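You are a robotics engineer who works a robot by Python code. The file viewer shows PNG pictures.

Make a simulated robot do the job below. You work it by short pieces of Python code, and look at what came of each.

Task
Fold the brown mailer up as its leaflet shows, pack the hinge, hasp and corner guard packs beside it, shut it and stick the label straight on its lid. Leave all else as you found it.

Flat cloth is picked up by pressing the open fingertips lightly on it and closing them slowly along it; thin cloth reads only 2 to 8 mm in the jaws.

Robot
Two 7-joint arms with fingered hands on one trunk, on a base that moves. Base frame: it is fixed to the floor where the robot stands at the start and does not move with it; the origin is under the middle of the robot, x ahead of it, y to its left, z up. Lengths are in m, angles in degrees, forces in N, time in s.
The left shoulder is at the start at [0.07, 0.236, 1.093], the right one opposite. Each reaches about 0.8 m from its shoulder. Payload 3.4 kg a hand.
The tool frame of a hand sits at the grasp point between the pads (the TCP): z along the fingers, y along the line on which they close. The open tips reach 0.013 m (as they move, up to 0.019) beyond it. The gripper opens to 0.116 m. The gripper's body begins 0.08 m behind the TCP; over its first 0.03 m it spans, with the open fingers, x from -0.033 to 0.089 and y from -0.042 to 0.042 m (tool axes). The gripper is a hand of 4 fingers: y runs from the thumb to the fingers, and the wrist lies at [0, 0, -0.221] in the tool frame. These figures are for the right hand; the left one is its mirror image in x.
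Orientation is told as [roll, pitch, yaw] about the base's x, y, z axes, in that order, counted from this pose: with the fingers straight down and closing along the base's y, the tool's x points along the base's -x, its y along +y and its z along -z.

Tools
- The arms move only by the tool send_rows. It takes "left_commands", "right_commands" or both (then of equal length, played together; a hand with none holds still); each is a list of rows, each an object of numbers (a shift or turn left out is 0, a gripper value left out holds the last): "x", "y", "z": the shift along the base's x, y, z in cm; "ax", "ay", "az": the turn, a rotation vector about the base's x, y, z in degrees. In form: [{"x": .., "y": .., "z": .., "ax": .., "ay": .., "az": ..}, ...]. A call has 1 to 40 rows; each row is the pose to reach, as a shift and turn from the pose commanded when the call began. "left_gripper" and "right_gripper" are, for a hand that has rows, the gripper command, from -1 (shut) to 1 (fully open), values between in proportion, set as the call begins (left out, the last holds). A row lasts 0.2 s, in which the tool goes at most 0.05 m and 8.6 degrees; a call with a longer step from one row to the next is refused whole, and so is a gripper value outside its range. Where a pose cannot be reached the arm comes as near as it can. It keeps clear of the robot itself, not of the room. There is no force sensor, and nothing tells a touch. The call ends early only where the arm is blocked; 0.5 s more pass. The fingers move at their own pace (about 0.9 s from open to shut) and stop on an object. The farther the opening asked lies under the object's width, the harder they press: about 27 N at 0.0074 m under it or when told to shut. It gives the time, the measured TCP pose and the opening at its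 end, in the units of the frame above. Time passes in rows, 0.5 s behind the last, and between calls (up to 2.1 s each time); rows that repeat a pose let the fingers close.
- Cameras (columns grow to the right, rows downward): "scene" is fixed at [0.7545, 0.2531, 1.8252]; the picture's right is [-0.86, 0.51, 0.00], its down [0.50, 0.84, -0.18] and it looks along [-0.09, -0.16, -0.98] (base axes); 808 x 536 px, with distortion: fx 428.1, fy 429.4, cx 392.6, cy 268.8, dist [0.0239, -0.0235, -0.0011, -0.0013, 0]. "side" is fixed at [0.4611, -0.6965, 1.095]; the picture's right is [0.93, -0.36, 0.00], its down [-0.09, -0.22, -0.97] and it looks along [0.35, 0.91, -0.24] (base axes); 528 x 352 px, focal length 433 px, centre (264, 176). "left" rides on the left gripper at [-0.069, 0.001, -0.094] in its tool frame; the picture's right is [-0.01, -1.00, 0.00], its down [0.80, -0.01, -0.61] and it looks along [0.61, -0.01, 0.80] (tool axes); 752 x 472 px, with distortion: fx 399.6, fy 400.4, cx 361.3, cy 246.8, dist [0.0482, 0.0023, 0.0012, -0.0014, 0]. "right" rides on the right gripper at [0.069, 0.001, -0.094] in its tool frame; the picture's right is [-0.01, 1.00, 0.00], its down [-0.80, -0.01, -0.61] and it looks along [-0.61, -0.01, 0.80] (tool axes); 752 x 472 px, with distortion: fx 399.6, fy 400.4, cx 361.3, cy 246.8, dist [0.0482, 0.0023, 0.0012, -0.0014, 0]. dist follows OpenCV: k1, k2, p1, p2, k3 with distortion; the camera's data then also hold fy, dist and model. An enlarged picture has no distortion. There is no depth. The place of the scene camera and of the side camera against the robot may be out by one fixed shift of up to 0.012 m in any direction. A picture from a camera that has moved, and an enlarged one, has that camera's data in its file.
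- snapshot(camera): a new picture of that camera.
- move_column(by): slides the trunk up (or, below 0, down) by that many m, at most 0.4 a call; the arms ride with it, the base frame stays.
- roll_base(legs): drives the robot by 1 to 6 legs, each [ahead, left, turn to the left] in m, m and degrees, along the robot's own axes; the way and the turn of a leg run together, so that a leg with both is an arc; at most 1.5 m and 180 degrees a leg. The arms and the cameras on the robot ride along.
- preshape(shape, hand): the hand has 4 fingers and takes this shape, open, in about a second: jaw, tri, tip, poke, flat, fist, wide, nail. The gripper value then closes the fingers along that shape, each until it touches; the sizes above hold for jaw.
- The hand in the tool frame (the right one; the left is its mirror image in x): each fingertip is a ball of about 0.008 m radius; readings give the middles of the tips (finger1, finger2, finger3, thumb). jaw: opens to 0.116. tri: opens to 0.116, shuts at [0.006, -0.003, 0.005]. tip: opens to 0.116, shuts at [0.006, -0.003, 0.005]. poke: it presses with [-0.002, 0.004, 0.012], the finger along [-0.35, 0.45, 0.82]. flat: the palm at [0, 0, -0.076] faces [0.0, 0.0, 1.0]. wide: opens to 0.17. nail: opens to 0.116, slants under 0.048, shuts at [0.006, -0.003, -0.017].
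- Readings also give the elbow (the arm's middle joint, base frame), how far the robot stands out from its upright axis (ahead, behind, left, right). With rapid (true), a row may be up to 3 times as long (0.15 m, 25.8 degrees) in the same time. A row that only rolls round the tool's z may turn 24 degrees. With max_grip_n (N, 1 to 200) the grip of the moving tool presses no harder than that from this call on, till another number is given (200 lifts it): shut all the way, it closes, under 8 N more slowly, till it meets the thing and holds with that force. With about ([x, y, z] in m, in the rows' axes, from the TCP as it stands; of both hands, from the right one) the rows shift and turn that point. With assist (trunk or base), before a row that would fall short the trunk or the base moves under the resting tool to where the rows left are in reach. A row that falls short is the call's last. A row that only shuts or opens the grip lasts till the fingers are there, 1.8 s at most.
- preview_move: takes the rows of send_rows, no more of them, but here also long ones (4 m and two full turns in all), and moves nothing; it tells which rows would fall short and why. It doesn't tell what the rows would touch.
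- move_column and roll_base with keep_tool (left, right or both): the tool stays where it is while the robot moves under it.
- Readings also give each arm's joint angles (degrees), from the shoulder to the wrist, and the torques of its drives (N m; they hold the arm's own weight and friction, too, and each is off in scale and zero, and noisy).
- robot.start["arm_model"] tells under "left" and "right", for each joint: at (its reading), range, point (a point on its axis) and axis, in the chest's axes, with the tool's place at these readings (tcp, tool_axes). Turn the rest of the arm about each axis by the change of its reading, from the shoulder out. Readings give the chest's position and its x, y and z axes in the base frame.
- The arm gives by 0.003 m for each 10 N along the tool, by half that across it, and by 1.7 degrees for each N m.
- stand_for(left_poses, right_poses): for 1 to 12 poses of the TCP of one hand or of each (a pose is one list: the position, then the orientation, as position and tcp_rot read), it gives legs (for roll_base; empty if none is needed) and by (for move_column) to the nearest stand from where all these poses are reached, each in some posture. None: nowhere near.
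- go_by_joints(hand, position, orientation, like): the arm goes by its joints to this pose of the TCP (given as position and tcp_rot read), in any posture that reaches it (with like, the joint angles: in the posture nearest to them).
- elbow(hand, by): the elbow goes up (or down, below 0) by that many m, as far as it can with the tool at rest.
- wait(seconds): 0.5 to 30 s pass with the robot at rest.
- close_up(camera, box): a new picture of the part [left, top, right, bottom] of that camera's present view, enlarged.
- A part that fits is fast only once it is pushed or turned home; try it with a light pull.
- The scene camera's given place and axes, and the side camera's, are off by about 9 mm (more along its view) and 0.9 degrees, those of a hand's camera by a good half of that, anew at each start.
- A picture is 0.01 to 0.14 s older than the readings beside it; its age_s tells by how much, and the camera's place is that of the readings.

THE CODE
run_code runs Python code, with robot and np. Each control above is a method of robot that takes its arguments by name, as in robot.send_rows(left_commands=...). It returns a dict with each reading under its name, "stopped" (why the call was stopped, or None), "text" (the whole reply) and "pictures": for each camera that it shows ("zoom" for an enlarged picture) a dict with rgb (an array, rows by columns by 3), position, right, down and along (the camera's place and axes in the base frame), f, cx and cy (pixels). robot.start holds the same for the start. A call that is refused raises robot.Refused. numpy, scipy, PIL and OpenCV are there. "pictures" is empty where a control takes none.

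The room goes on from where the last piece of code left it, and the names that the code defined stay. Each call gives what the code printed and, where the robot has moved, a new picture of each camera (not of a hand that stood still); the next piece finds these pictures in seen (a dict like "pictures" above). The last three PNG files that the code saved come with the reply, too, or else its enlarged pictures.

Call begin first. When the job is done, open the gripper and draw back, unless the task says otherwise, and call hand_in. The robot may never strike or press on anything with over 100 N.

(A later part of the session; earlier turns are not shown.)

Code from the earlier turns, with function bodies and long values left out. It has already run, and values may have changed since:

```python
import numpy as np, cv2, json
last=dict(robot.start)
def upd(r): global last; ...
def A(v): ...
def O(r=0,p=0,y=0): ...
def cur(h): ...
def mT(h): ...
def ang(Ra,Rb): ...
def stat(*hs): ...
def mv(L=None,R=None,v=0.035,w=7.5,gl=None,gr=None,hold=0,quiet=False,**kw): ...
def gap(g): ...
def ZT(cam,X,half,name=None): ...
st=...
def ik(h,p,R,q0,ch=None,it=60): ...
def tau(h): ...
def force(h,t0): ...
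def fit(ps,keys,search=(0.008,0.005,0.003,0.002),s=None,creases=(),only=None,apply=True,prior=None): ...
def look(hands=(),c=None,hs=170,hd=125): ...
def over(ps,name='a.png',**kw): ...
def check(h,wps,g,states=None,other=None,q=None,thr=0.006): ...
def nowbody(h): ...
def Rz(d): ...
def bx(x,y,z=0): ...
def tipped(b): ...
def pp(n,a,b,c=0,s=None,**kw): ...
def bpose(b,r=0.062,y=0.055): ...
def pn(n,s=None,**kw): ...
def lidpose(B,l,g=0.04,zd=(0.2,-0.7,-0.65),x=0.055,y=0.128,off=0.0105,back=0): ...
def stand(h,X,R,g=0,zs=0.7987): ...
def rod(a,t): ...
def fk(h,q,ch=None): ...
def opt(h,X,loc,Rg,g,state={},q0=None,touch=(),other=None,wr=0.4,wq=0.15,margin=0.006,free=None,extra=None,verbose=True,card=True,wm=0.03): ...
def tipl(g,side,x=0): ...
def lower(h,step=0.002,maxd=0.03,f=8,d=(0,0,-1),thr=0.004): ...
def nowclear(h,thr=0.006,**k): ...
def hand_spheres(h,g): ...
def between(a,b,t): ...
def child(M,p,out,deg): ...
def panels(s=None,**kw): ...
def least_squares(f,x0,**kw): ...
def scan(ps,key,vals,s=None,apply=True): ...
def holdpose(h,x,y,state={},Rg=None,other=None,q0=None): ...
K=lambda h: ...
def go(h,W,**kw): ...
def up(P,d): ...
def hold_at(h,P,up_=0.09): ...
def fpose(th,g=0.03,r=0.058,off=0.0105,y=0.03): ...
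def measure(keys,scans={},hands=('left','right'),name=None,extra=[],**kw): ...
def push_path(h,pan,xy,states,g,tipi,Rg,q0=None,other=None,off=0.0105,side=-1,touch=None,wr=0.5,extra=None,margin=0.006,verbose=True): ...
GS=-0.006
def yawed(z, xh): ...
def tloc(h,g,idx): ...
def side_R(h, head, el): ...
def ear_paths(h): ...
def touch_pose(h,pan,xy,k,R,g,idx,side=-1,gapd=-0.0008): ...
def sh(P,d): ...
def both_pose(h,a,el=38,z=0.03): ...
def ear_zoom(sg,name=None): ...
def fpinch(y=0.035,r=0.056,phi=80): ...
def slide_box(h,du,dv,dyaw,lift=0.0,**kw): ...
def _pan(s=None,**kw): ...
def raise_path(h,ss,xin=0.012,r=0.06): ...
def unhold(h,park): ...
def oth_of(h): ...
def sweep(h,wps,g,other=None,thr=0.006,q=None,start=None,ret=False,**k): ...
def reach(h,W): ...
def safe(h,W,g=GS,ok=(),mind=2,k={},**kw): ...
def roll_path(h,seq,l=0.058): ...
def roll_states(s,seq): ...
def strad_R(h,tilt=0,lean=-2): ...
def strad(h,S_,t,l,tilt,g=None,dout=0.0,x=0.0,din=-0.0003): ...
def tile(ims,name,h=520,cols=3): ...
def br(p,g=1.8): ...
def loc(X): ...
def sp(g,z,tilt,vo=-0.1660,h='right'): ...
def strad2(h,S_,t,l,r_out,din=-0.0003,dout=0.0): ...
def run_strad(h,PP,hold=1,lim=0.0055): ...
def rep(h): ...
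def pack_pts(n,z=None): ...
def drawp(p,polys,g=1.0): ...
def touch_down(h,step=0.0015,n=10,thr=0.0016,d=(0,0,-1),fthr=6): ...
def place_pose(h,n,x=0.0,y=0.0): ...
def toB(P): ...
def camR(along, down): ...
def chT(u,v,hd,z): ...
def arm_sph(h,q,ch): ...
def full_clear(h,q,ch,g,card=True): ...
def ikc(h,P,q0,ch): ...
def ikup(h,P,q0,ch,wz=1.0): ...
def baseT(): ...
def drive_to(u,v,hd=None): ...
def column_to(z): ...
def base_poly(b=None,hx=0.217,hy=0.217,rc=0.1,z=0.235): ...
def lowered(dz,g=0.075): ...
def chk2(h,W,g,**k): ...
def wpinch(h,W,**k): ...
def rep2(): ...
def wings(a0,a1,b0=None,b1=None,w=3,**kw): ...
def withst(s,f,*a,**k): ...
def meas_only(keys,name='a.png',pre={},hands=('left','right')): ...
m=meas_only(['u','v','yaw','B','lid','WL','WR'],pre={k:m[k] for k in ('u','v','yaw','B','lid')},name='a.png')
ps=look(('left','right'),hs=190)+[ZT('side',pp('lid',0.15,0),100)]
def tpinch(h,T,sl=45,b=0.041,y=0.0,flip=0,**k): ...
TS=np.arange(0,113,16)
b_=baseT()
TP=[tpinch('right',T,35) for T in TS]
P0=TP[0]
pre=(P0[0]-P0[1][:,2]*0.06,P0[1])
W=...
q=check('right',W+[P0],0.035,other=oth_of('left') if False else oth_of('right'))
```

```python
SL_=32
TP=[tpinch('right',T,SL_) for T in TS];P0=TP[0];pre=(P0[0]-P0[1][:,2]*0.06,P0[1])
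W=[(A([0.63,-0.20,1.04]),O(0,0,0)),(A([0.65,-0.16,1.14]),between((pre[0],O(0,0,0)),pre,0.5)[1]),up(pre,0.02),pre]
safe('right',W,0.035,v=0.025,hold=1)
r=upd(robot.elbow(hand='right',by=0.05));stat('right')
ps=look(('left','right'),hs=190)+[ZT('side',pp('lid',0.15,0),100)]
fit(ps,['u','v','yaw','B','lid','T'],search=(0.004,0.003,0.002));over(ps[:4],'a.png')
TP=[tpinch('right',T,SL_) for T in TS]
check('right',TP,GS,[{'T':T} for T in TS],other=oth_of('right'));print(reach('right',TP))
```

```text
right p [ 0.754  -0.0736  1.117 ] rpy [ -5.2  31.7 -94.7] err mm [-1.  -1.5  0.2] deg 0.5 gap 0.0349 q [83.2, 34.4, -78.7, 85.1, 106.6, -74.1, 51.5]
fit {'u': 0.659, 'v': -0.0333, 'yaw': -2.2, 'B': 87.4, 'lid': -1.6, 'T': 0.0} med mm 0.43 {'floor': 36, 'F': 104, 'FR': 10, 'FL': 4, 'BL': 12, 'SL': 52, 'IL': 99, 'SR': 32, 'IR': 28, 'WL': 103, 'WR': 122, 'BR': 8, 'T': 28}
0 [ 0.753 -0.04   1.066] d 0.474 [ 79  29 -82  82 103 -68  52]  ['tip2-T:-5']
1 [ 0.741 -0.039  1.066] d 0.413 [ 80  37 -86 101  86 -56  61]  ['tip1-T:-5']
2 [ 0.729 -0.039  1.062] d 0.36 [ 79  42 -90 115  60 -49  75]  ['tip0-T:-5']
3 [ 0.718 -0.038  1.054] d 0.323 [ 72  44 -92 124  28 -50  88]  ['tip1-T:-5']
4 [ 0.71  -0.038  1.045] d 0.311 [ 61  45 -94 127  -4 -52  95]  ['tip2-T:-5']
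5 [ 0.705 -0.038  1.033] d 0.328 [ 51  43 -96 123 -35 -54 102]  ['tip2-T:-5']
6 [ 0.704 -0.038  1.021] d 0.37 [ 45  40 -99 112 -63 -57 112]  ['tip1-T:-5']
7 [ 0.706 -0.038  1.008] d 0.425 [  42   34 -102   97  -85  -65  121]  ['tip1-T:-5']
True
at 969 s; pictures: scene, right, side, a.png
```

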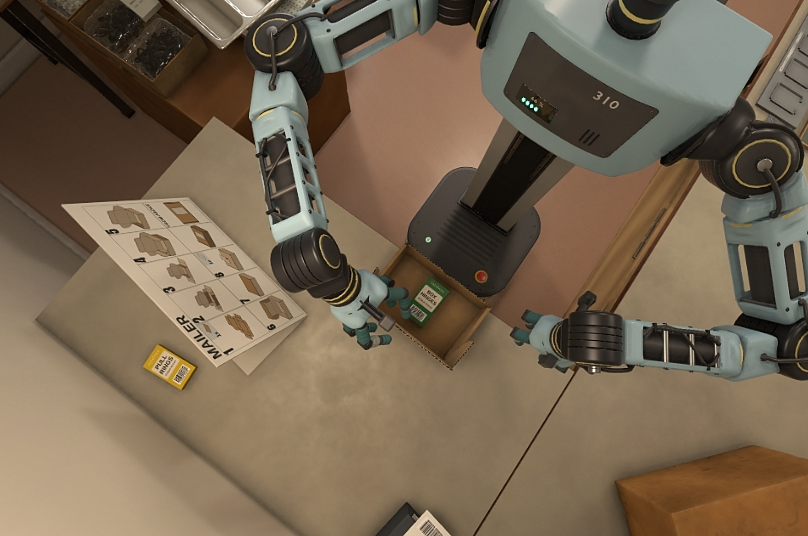

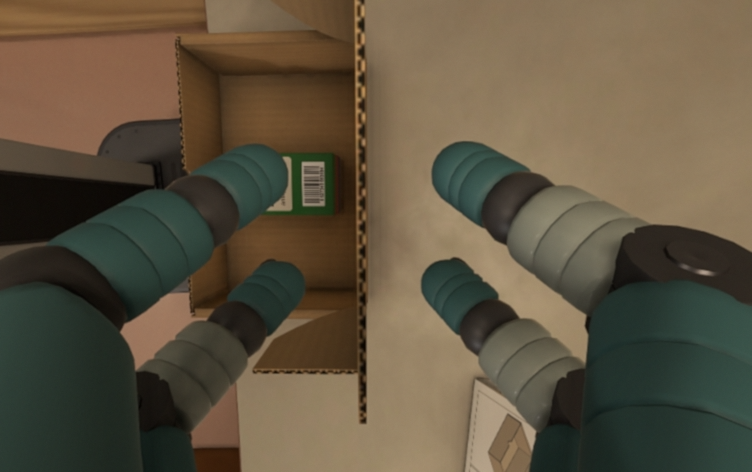

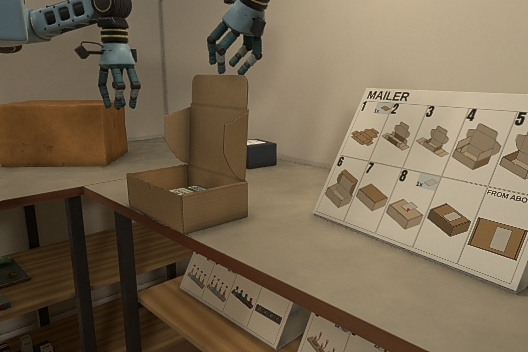

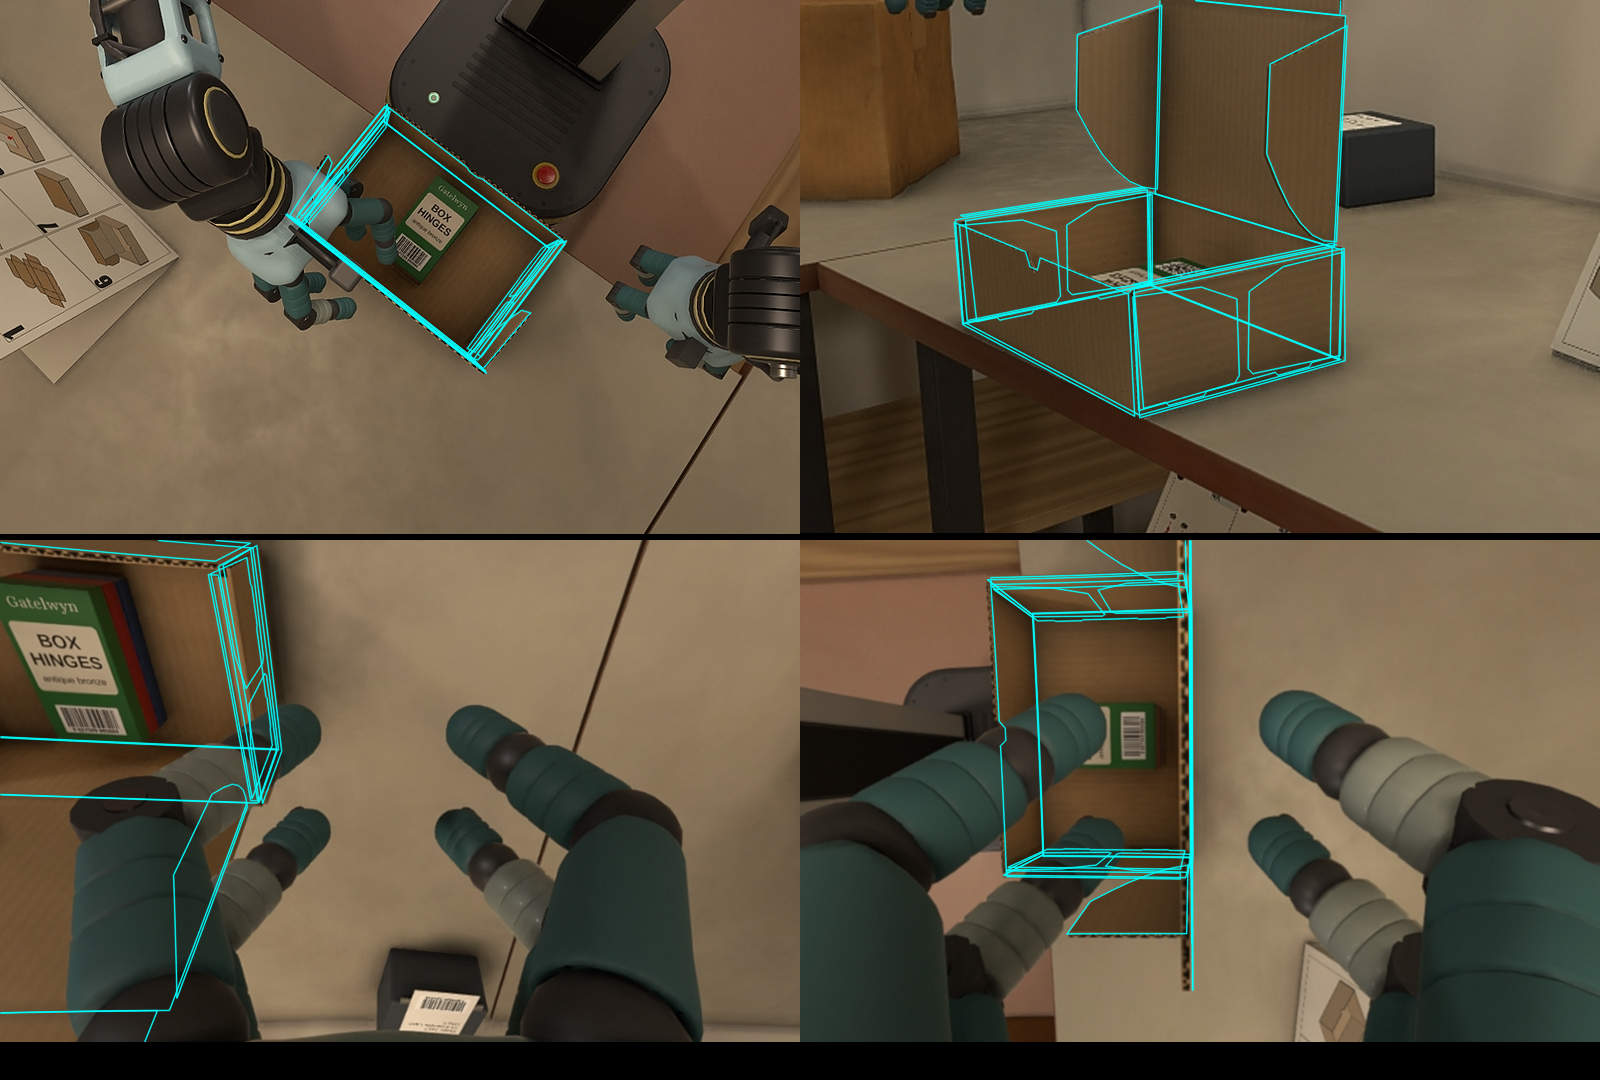

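```python
st['lid']=-1.2
go('right',[tpinch('right',0,SL_)],v=0.012,hold=1,quiet=True);t0=tau('right')
mv(gr=-1,hold=5,max_grip_n=22,quiet=True);rep('right')
def tuck(a0,a1,w=3):
    n=max(1,int(np.ceil(abs(a1-a0)/6)));go('right',[tpinch('right',a,SL_) for a in np.linspace(a0,a1,n+1)[1:]],v=0.01,w=w,hold=1,quiet=True);st['T']=a1
    print('err',((mT('right')[0]-cur('right')[0])*1000).round(1),'deg %.1f'%ang(mT('right')[1],cur('right')[1]),last['right_fingertips'],last['right_joint angles'])
tuck(0,30);tuck(30,60)
m=meas_only(['u','v','yaw','B','lid','T'])
```

```text
gap 0.0 err [0.3 1.1 0.7] F [ 0.4  2.  -4.7] tips v [-0.0204 -0.0533 -0.0531 -0.0208] z [1.0729 1.0522 1.0551 1.0733]
err [-0.2  0.   3.2] deg 0.8 [[0.0191, 0.0098, 0.0052], [-0.0189, 0.0066, 0.0031], [-0.0183, -0.0071, 0.0022], [0.0183, -0.0033, 0.0032]] [77.6, 41.9, -88.0, 114.6, 62.0, -51.0, 74.6]
err [-0.2  0.9  6.7] deg 0.6 [[0.0191, 0.0098, 0.0052], [-0.0193, 0.0065, 0.004], [-0.0193, -0.0064, 0.0017], [0.0189, -0.0023, 0.0028]] [64.3, 45.2, -93.3, 128.0, 3.8, -52.8, 94.3]
fit {'u': 0.6626, 'v': -0.0349, 'yaw': -2.2, 'B': 84.8, 'lid': 8.5, 'T': 37.3} med mm 0.43 {'floor': 10, 'F': 67, 'FR': 4, 'FL': 3, 'BL': 15, 'SL': 54, 'IL': 48, 'SR': 34, 'IR': 6, 'WL': 83, 'WR': 84, 'T': 75, 'BR': 2}
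at 979 s; pictures: scene, right, side, a.png
```

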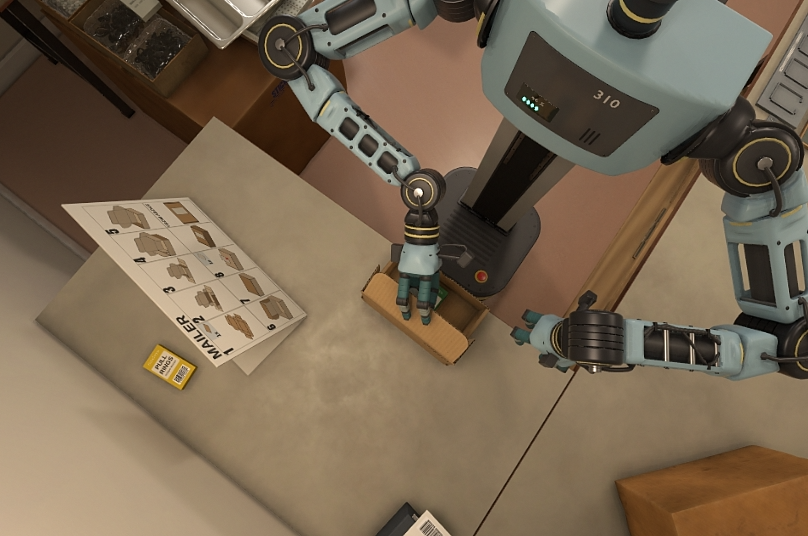

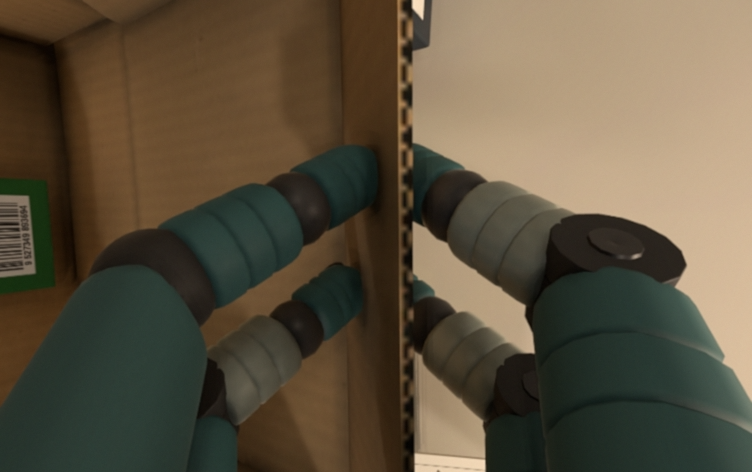

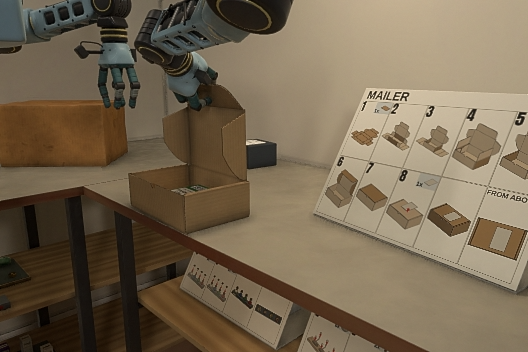

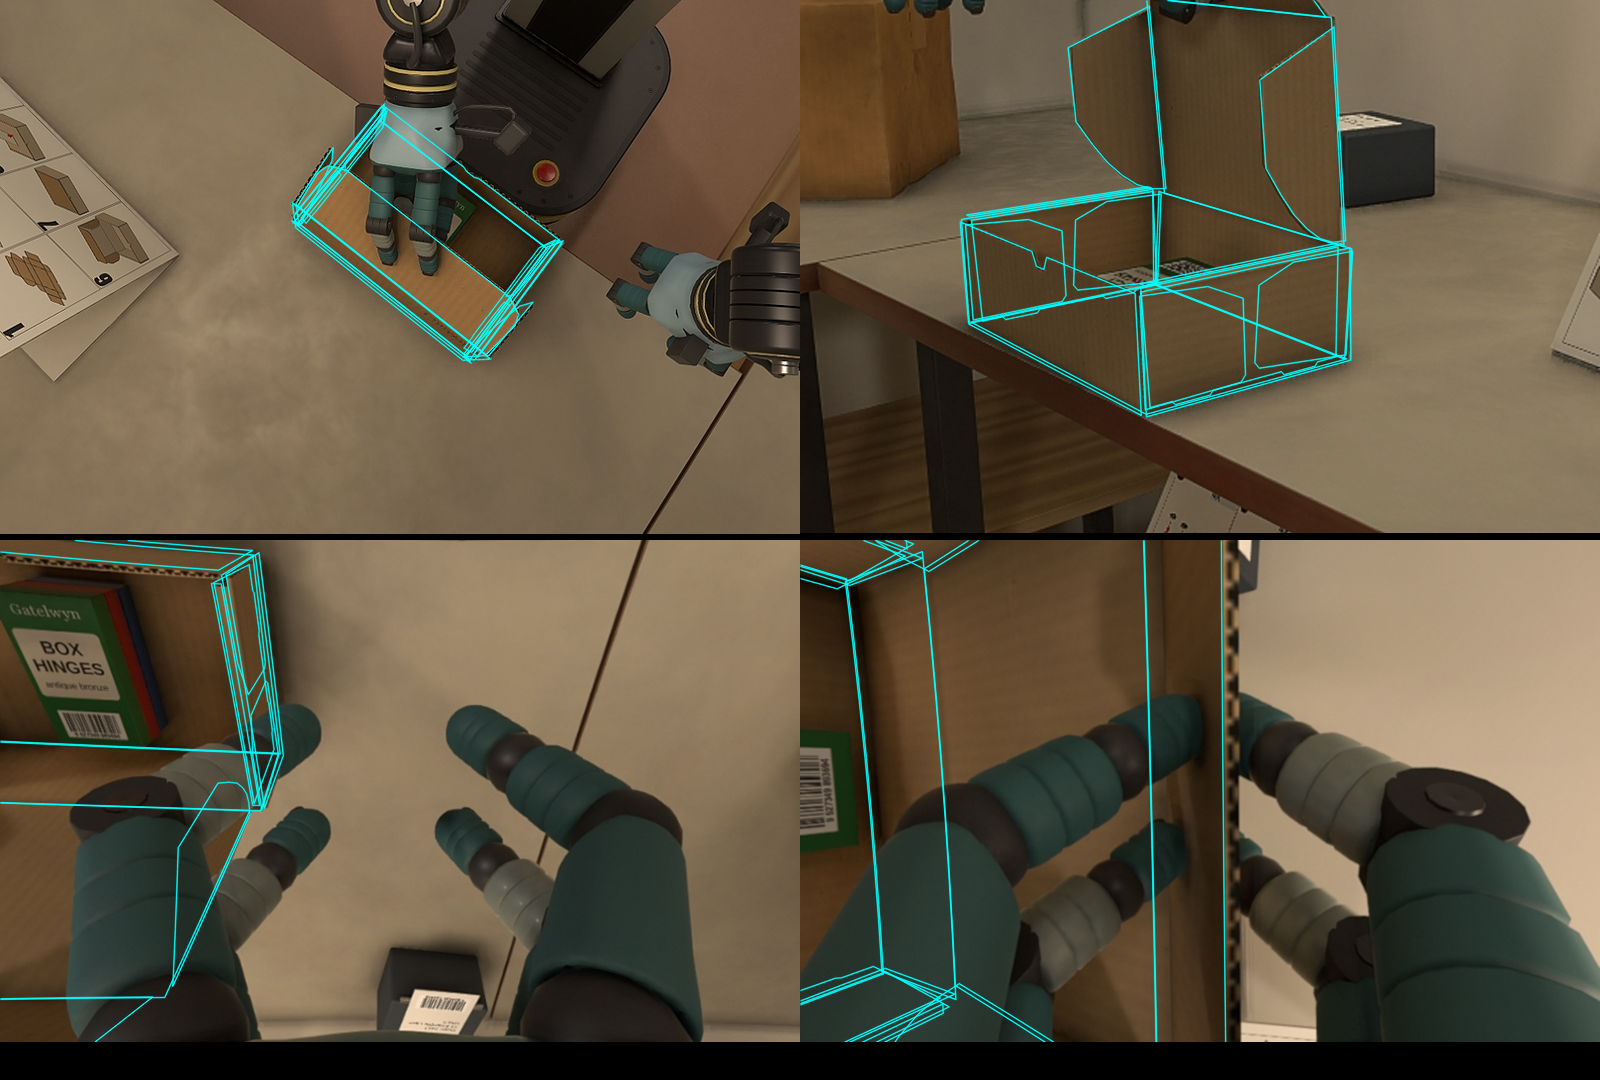

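```python
ta=tau('right');print(ta,last['chest position'])
P=cur('right')
for dz in (0.003,0.006,0.009,0.012,0.006,0.0):
    go('right',[up(P,dz)],v=0.003,hold=1,quiet=True);print(dz,(mT('right')[0]-P[0]).round(4)*1000,force('right',ta).round(1),[t[2] for t in last['right_fingertips']])
```

```text
[ 6.38  3.45  1.23  0.86  0.57 -0.16  0.26] [0.2303, 0.0592, 1.2935]
0.003 [-1.1  0.5  5.9] [-0.3  0.1 -4.9] [0.0052, 0.0025, 0.0017, 0.0028]
0.006 [0.1 1.4 7.3] [  0.6   0.8 -12.9] [0.0052, 0.0028, 0.0018, 0.0042]
0.009 [0.9 1.  9.7] [  1.1   1.7 -14.9] [0.0052, 0.0028, 0.003, 0.0042]
0.012 [-0.4  0.9 13.8] [  0.    1.3 -14.6] [0.0052, 0.0028, 0.003, 0.0045]
0.006 [-0.8  1.5  7.4] [ -0.    0.1 -12.2] [0.0052, 0.0028, 0.003, 0.0044]
0.0 [-0.5  1.   5.4] [-1.8 -1.2 -2. ] [0.0044, 0.0029, 0.0021, 0.0044]
at 983 s; pictures: scene, side
```

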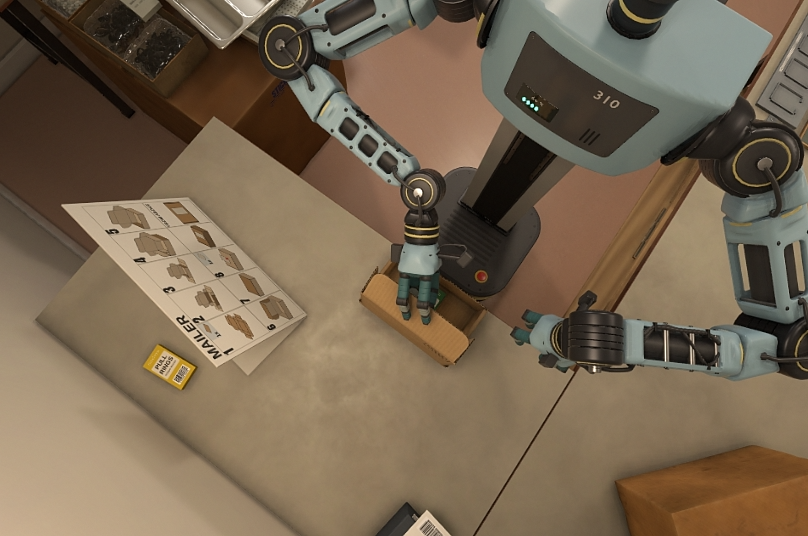

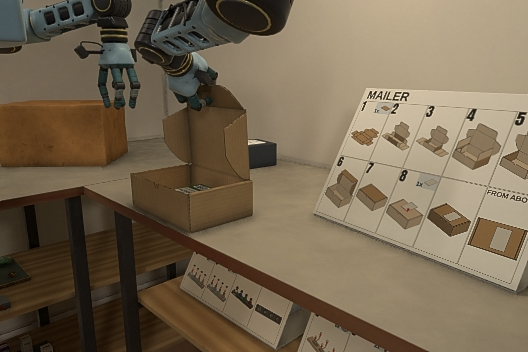

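```python
st.update({k:m[k] for k in ('u','v','yaw','B','lid','T')});st['u']+=0.006;st['lid']+=3
ps=look(('left','right'),hs=190)+[ZT('side',pp('lid',0.15,0),100)]
fit(ps,['u','v','yaw','B','lid','T','WL','WR'],search=(0.008,0.005,0.003,0.002));over(ps[:4],'a.png')
M=panels()['T'][0];p,R=mT('right');print('pin in tuck',(np.linalg.inv(M)@A([*(p+R@A([0,0,0.005])),1])).round(4))
print('hand dir',np.degrees(np.arctan2(R[0,2],-R[2,2])).round(1),'tuck dir',st['B']+st['lid']+st['T']-90)
```

```text
fit {'u': 0.6698, 'v': -0.0346, 'yaw': -1.0, 'B': 85.0, 'lid': 10.9, 'T': 34.0, 'WL': 85.2, 'WR': 80.6} med mm 0.42 {'floor': 10, 'F': 75, 'FR': 7, 'BL': 12, 'BR': 4, 'SL': 60, 'IL': 39, 'SR': 33, 'IR': 4, 'WL': 85, 'WR': 83, 'T': 60, 'FL': 2}
pin in tuck [ 0.0372  0.001  -0.0008  1.    ]
hand dir 56.9 tuck dir 39.93654292436776
at 983 s; pictures: a.png
```

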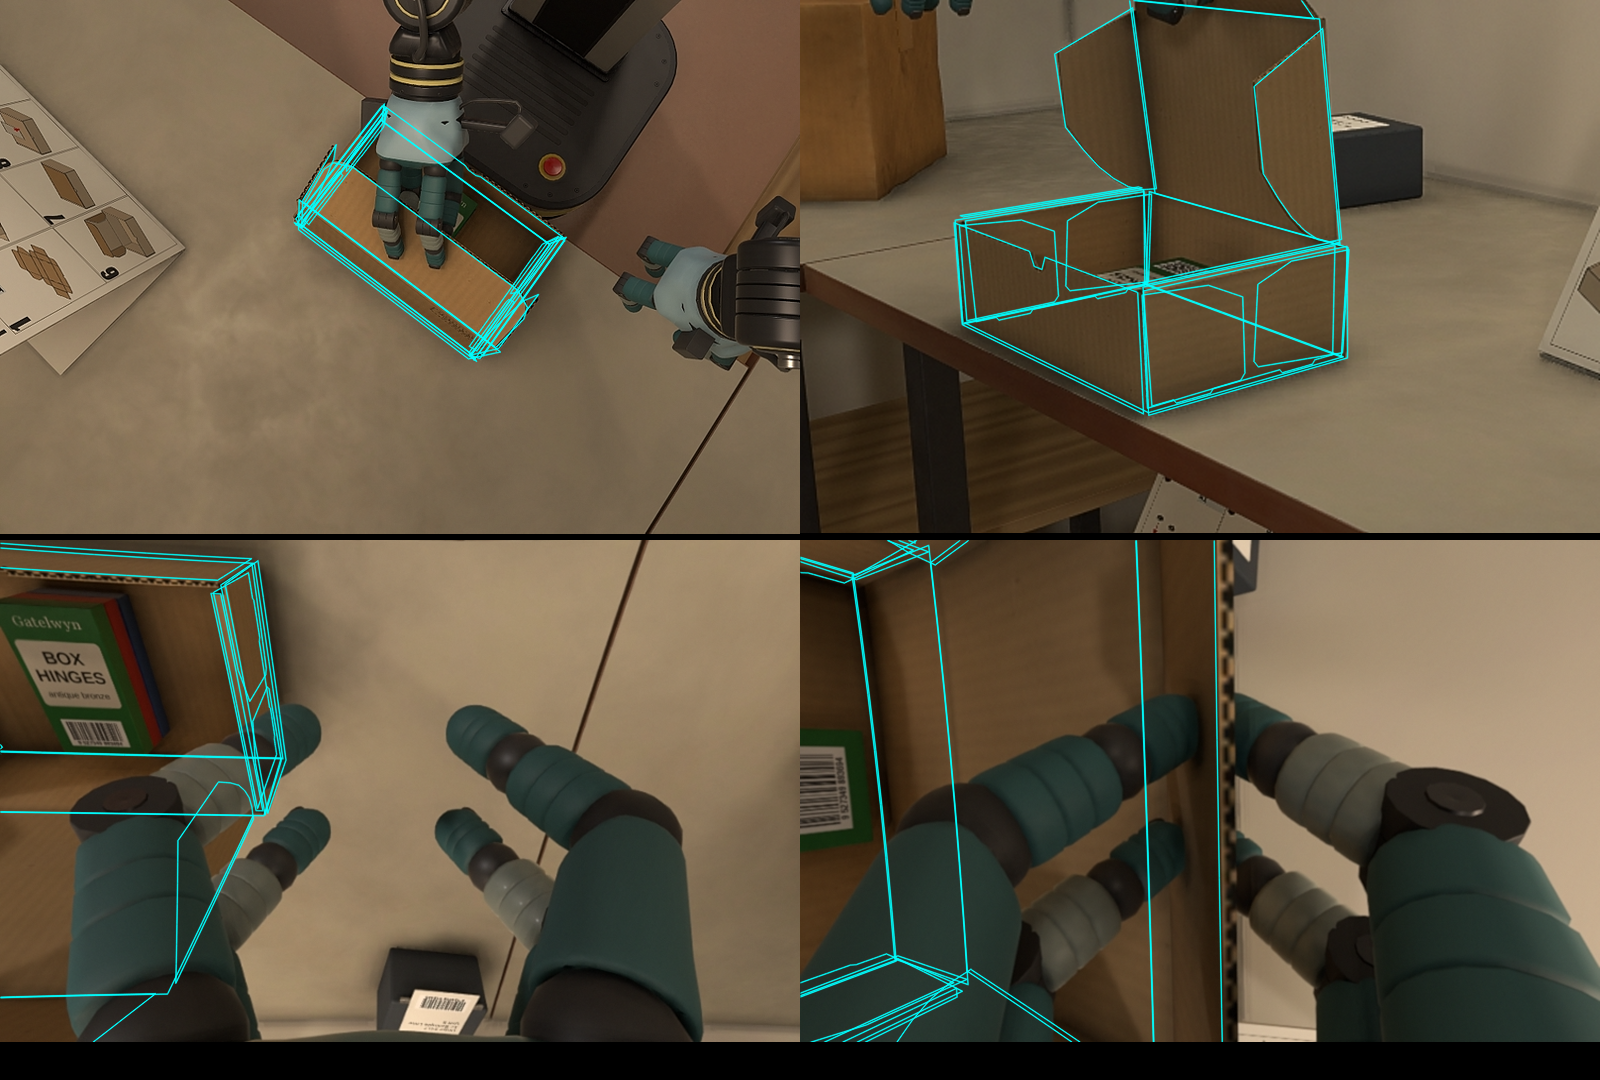

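```python
BP=0.038
def tp2(T,lead,**k):
    P=tpinch('right',T,SL_,b=BP,**k);R=tpinch('right',T+lead,SL_,b=BP,**k)[1]
    return (P[0]+P[1]@A([0,0,0.005])-R@A([0,0,0.005]),R)
stT=dict(st)
def tuck(a0,a1,l0,l1,w=3):
    n=max(1,int(np.ceil(abs(a1-a0)/6)));W=[withst(stT,tp2,a,l) for a,l in zip(np.linspace(a0,a1,n+1)[1:],np.linspace(l0,l1,n+1)[1:])]
    assert reach('right',W);go('right',W,v=0.01,w=w,hold=1,quiet=True);st['T']=a1
    print('err',((mT('right')[0]-cur('right')[0])*1000).round(1),'deg %.1f'%ang(mT('right')[1],cur('right')[1]),last['right_fingertips'],last['right_joint angles'])
def remeas(keys=['u','v','yaw','B','lid','T'],name='a.png',hands=('left','right'),c=None):
    ps=look(hands,hs=190)+[ZT('side',pp('lid',0.13,0),100)]
    fit(ps,keys,search=(0.008,0.005,0.003,0.002));over(ps[:4],name);return ps
print(withst(stT,tp2,40,12)[0],cur('right')[0])
tuck(44,62,10,10);tuck(62,80,10,10)
ps=remeas()
```

```text
[ 0.7063 -0.0379  1.0498] [ 0.7109 -0.0379  1.0471]
err [-1.1  0.2  2.4] deg 0.4 [[0.0184, 0.0105, 0.0044], [-0.0193, 0.0066, 0.0028], [-0.0193, -0.0065, 0.0018], [0.0178, -0.0032, 0.0041]] [49.8, 44.7, -96.3, 124.3, -38.7, -53.2, 102.2]
err [0.8 1.5 3. ] deg 0.4 [[0.0185, 0.0083, 0.0038], [-0.0193, 0.0066, 0.0028], [-0.0193, -0.0065, 0.0018], [0.0178, -0.0032, 0.0041]] [43.5, 40.2, -99.6, 112.0, -69.8, -58.0, 113.5]
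fit {'u': 0.6697, 'v': -0.0347, 'yaw': -1.1, 'B': 89.1, 'lid': 5.0, 'T': 78.7} med mm 0.41 {'floor': 7, 'F': 84, 'FR': 10, 'BL': 12, 'BR': 4, 'SL': 74, 'IL': 38, 'SR': 43, 'IR': 5, 'WL': 45, 'WR': 91, 'T': 54, 'FL': 3}
at 987 s; pictures: scene, right, side, a.png
```

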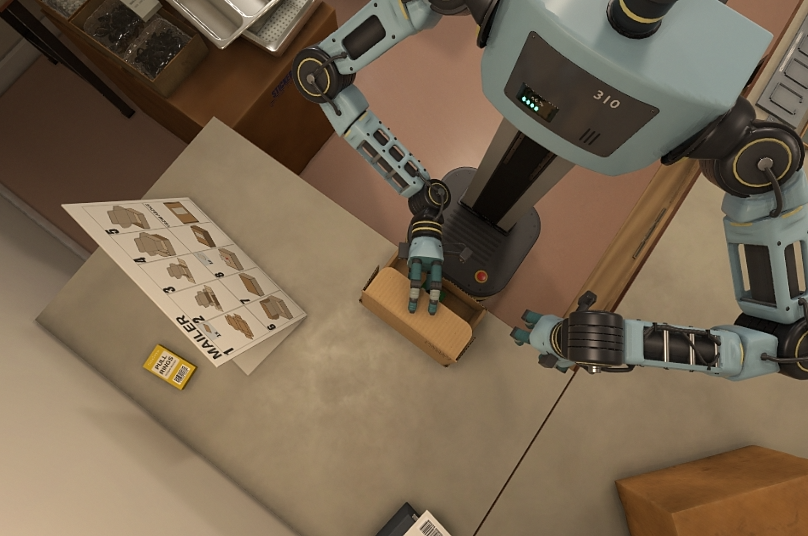

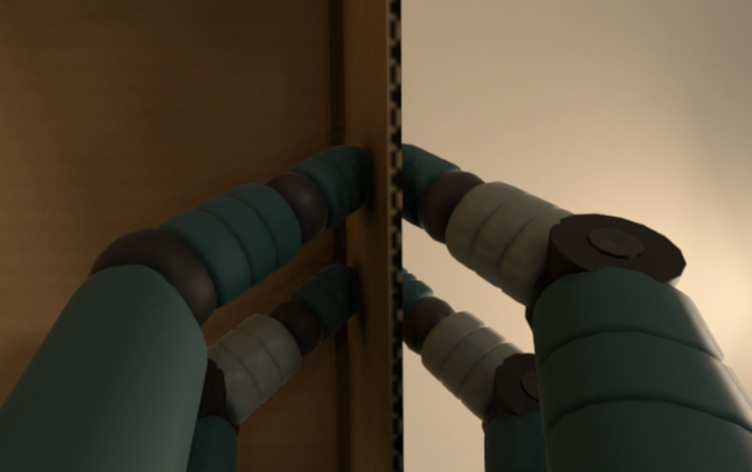

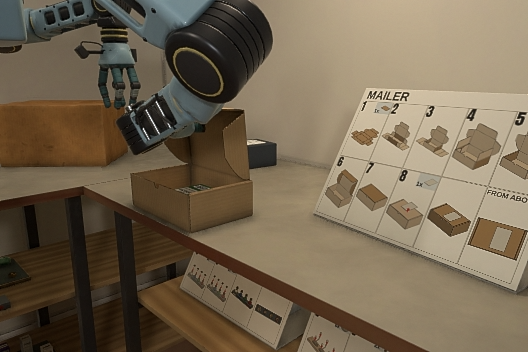

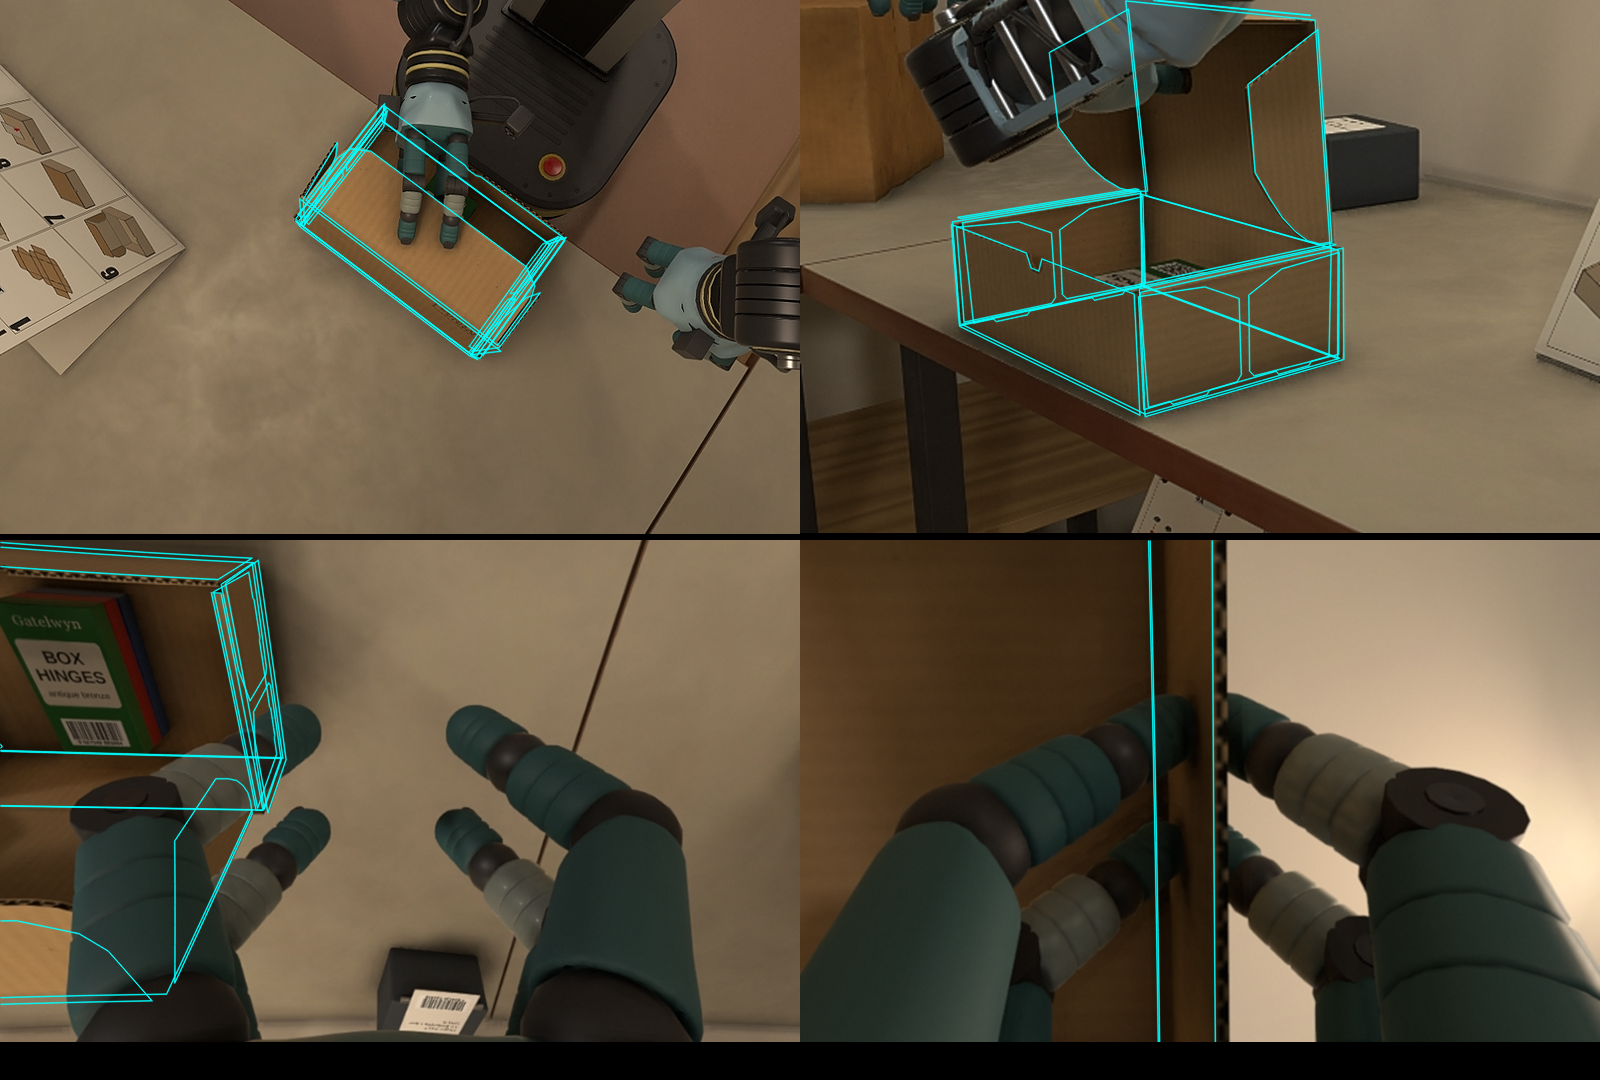

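```python
stT=dict(st);M=panels()['T'][0];p,R=mT('right');pin=(np.linalg.inv(M)@A([*(p+R@A([0,0,0.005])),1]));print(pin.round(4))
BP=float(pin[0]);l0=st['lid']
KS=[dict(T=T,lead=ld,lid=l) for T,ld,l in zip(np.linspace(86,113,6),np.linspace(10,0,6),np.linspace(l0,0,6))]
W=[tp2(k['T'],k['lead'],lid=k['lid']) for k in KS]
check('right',W,GS,[{'T':k['T'],'lid':k['lid']} for k in KS],thr=0.02);assert reach('right',W)
go('right',W,v=0.01,w=2.5,hold=1);st.update(T=111,lid=0)
ps=remeas()
```

```text
[ 0.0368  0.0016 -0.0005  1.    ]
0 [ 0.695 -0.038  1.021] d 0.388 [  43   39 -101  108  -76  -60  116]  ['nail2-lid:14', 'tip2-T:-7']
1 [ 0.697 -0.038  1.018] d 0.398 [  43   37 -101  105  -79  -61  118]  ['nail2-lid:14', 'tip2-T:-6']
2 [ 0.7   -0.038  1.016] d 0.409 [  43   36 -102  102  -82  -62  120]  ['nail2-lid:14', 'tip0-T:-6']
3 [ 0.703 -0.038  1.013] d 0.42 [  43   35 -102   99  -85  -63  122]  ['nail2-lid:13', 'tip0-T:-6']
4 [ 0.707 -0.038  1.01 ] d 0.431 [  43   34 -102   95  -87  -65  123]  ['nail2-lid:13', 'tip2-T:-5']
5 [ 0.71  -0.038  1.007] d 0.443 [  43   32 -103   92  -90  -66  125]  ['nail2-lid:12', 'tip0-T:-5']
right p [ 0.7104 -0.0366  1.011 ] rpy [109.  -11.6 -61.2] err mm [-0.   1.5  4. ] deg 0.2 gap 0.0 q [42.1, 32.8, -101.8, 93.5, -90.0, -65.6, 124.0]
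fit {'u': 0.6699, 'v': -0.0349, 'yaw': -1.2, 'B': 86.1, 'lid': 6.0, 'T': 113.4} med mm 0.59 {'floor': 8, 'F': 82, 'FR': 4, 'BR': 5, 'SL': 51, 'IL': 23, 'SR': 37, 'IR': 11, 'WL': 37, 'WR': 88, 'T': 58, 'FL': 3, 'BL': 7}
at 989 s; pictures: scene, right, side, a.png
```

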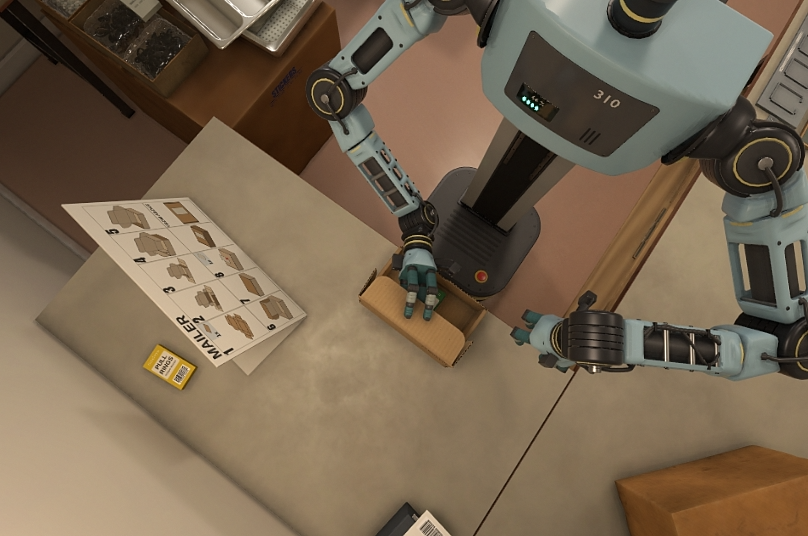

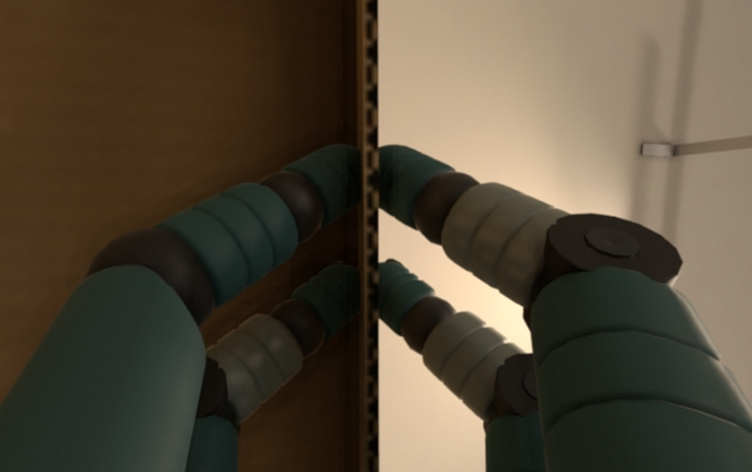

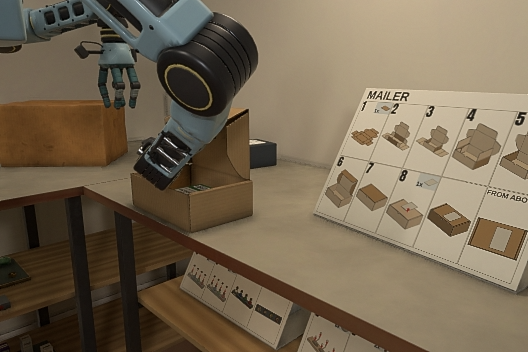

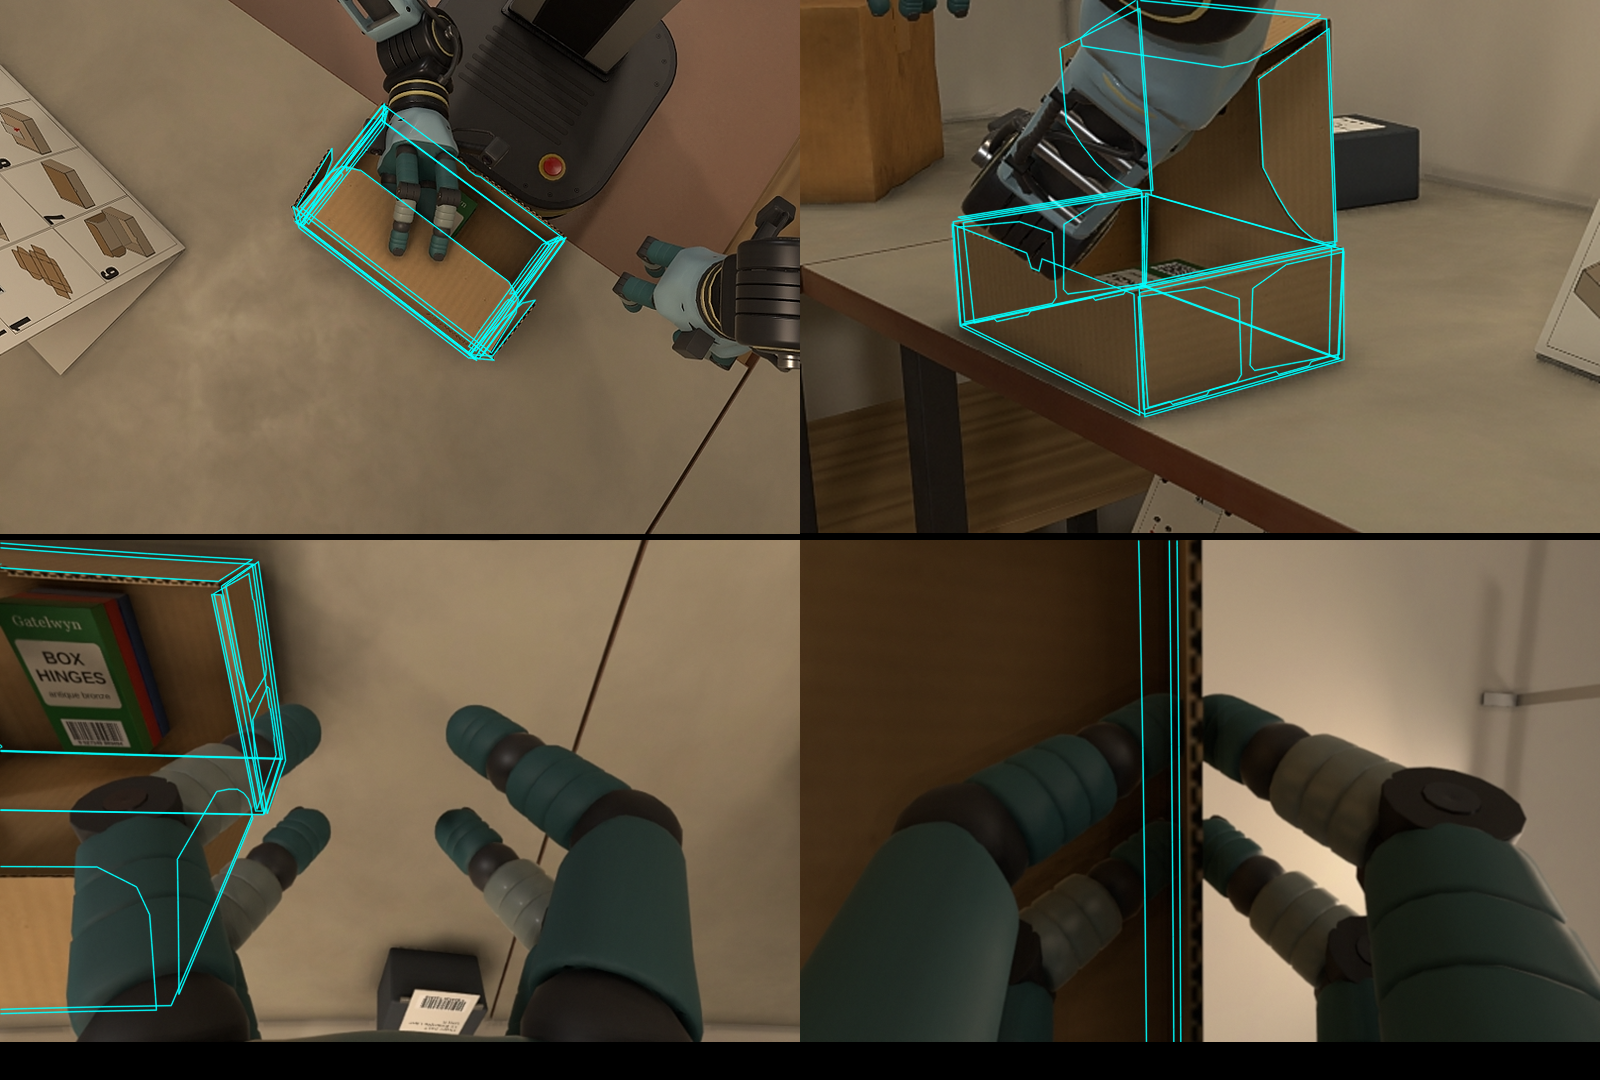

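```python
st.update(B=88,lid=2,T=108)
KS=[dict(T=T,lead=0,lid=2) for T in (104,96,88,81)]
W=[tp2(k['T'],0,lid=k['lid']) for k in KS];go('right',W,v=0.01,w=3,hold=1,quiet=True)
mv(gr=gap(0.035),hold=4,quiet=True);st['T']=80
go('right',[(cur('right')[0]-cur('right')[1][:,2]*0.07,None)],v=0.02,quiet=True)
W=[(A([0.60,-0.16,1.04]),between((cur('right')[0],O(0,0,-45)),cur('right'),0.5)[1]),(A([0.62,-0.24,1.05]),O(0,0,-45))]
check('right',W,0.035);safe('right',W,0.035,hold=1)
ps=remeas(['u','v','yaw','B','lid','T','WL','WR','F'])
```

```text
0 [ 0.6  -0.16  1.04] d 0.201 [  83   72 -107  144   40  -48   50] IKERR 0.030 []
1 [ 0.62 -0.24  1.05] d 0.318 [  98   61 -103  125   90  -83   19]  []
right hand would fall short: row 1, 2 (row 1: joint 4 at its end (1 is at the shoulder); short by 0.062 m and 26.0 degrees; another posture of the arm reaches the last pose; with assist the robot looks for a place from which the rows are in reach)
right fingertips at the last pose, as now bent (base frame): [[0.656, 0.053, 1.047], [0.691, 0.038, 1.046], [0.672, -0.008, 1.047], [0.638, 0.006, 1.046]]
Traceback (most recent call last):
  File "code156", line 7, in <module>
    check('right',W,0.035);safe('right',W,0.035,hold=1)
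                           ~~~~^^^^^^^^^^^^^^^^^^^^^^^^
  File "code73", line 24, in safe
    assert reach(h,W)
           ~~~~~^^^^^
AssertionError
at 996 s; pictures: scene, right, side
```

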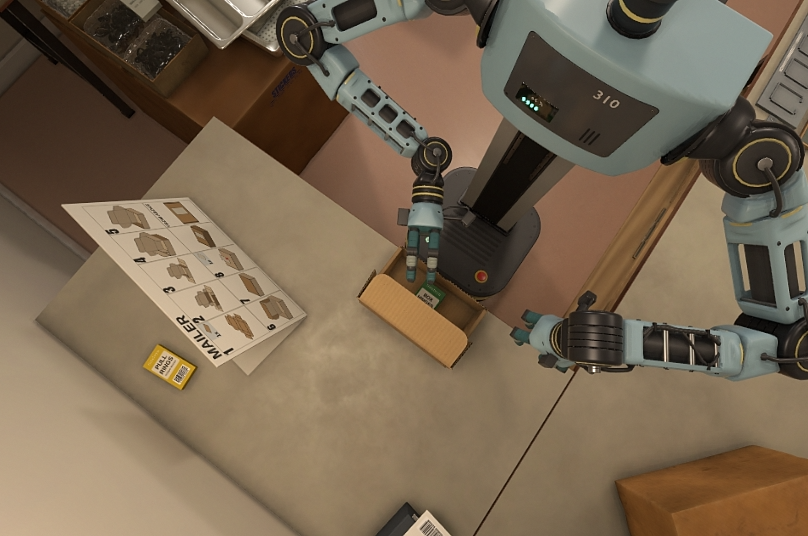

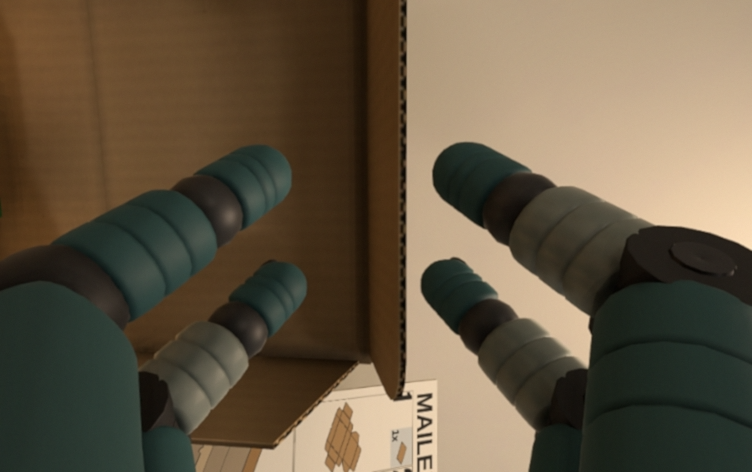

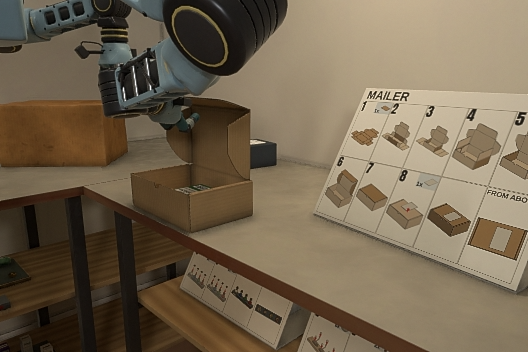

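```python
st['T']=73
R0=cur('right')[1];Rd=O(0,0,-70)
W=[(A([0.61,-0.04,0.99]),between((R0[0],R0),(R0[0],Rd),0.15)[1]),(A([0.605,-0.03,0.955]),between((R0[0],R0),(R0[0],Rd),0.5)[1]),(A([0.595,-0.05,0.96]),Rd),(A([0.62,-0.27,1.04]),O(0,0,-70))]
W.insert(3,(A([0.59,-0.20,1.0]),Rd))
check('right',W,0.035,other=oth_of('right'));safe('right',W,0.035,hold=1)
ps=remeas(['u','v','yaw','B','lid','T','WL','WR','F'])
```

```text
0 [ 0.61 -0.04  0.99] d 0.333 [  32   36 -101  122  -59  -75  102]  []
1 [ 0.605 -0.03   0.955] d 0.413 [ 20  15 -95 101 -63 -97 101]  []
2 [ 0.595 -0.05   0.96 ] d 0.488 [   9   -9  -77   77  -74 -115  101]  []
3 [ 0.59 -0.2   1.  ] d 0.359 [   4   23  -72  115  -73 -114   93]  []
4 [ 0.62 -0.27  1.04] d 0.303 [   5   37  -64  129  -64 -110   91]  []
right hand would fall short: row 3 (row 3: the arm would meet the robot's body; short by 0.002 m and 4.0 degrees; another posture of the arm reaches the last pose; with assist the robot looks for a place from which the rows are in reach)
right fingertips at the last pose, as now bent (base frame): [[0.688, 0.009, 1.066], [0.678, -0.028, 1.063], [0.672, -0.022, 1.014], [0.683, 0.013, 1.017]]
Traceback (most recent call last):
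  File "code157", line 5, in <module>
    check('right',W,0.035,other=oth_of('right'));safe('right',W,0.035,hold=1)
                                                 ~~~~^^^^^^^^^^^^^^^^^^^^^^^^
  File "code73", line 24, in safe
    assert reach(h,W)
           ~~~~~^^^^^
AssertionError
at 996 s; pictures: scene, side
```

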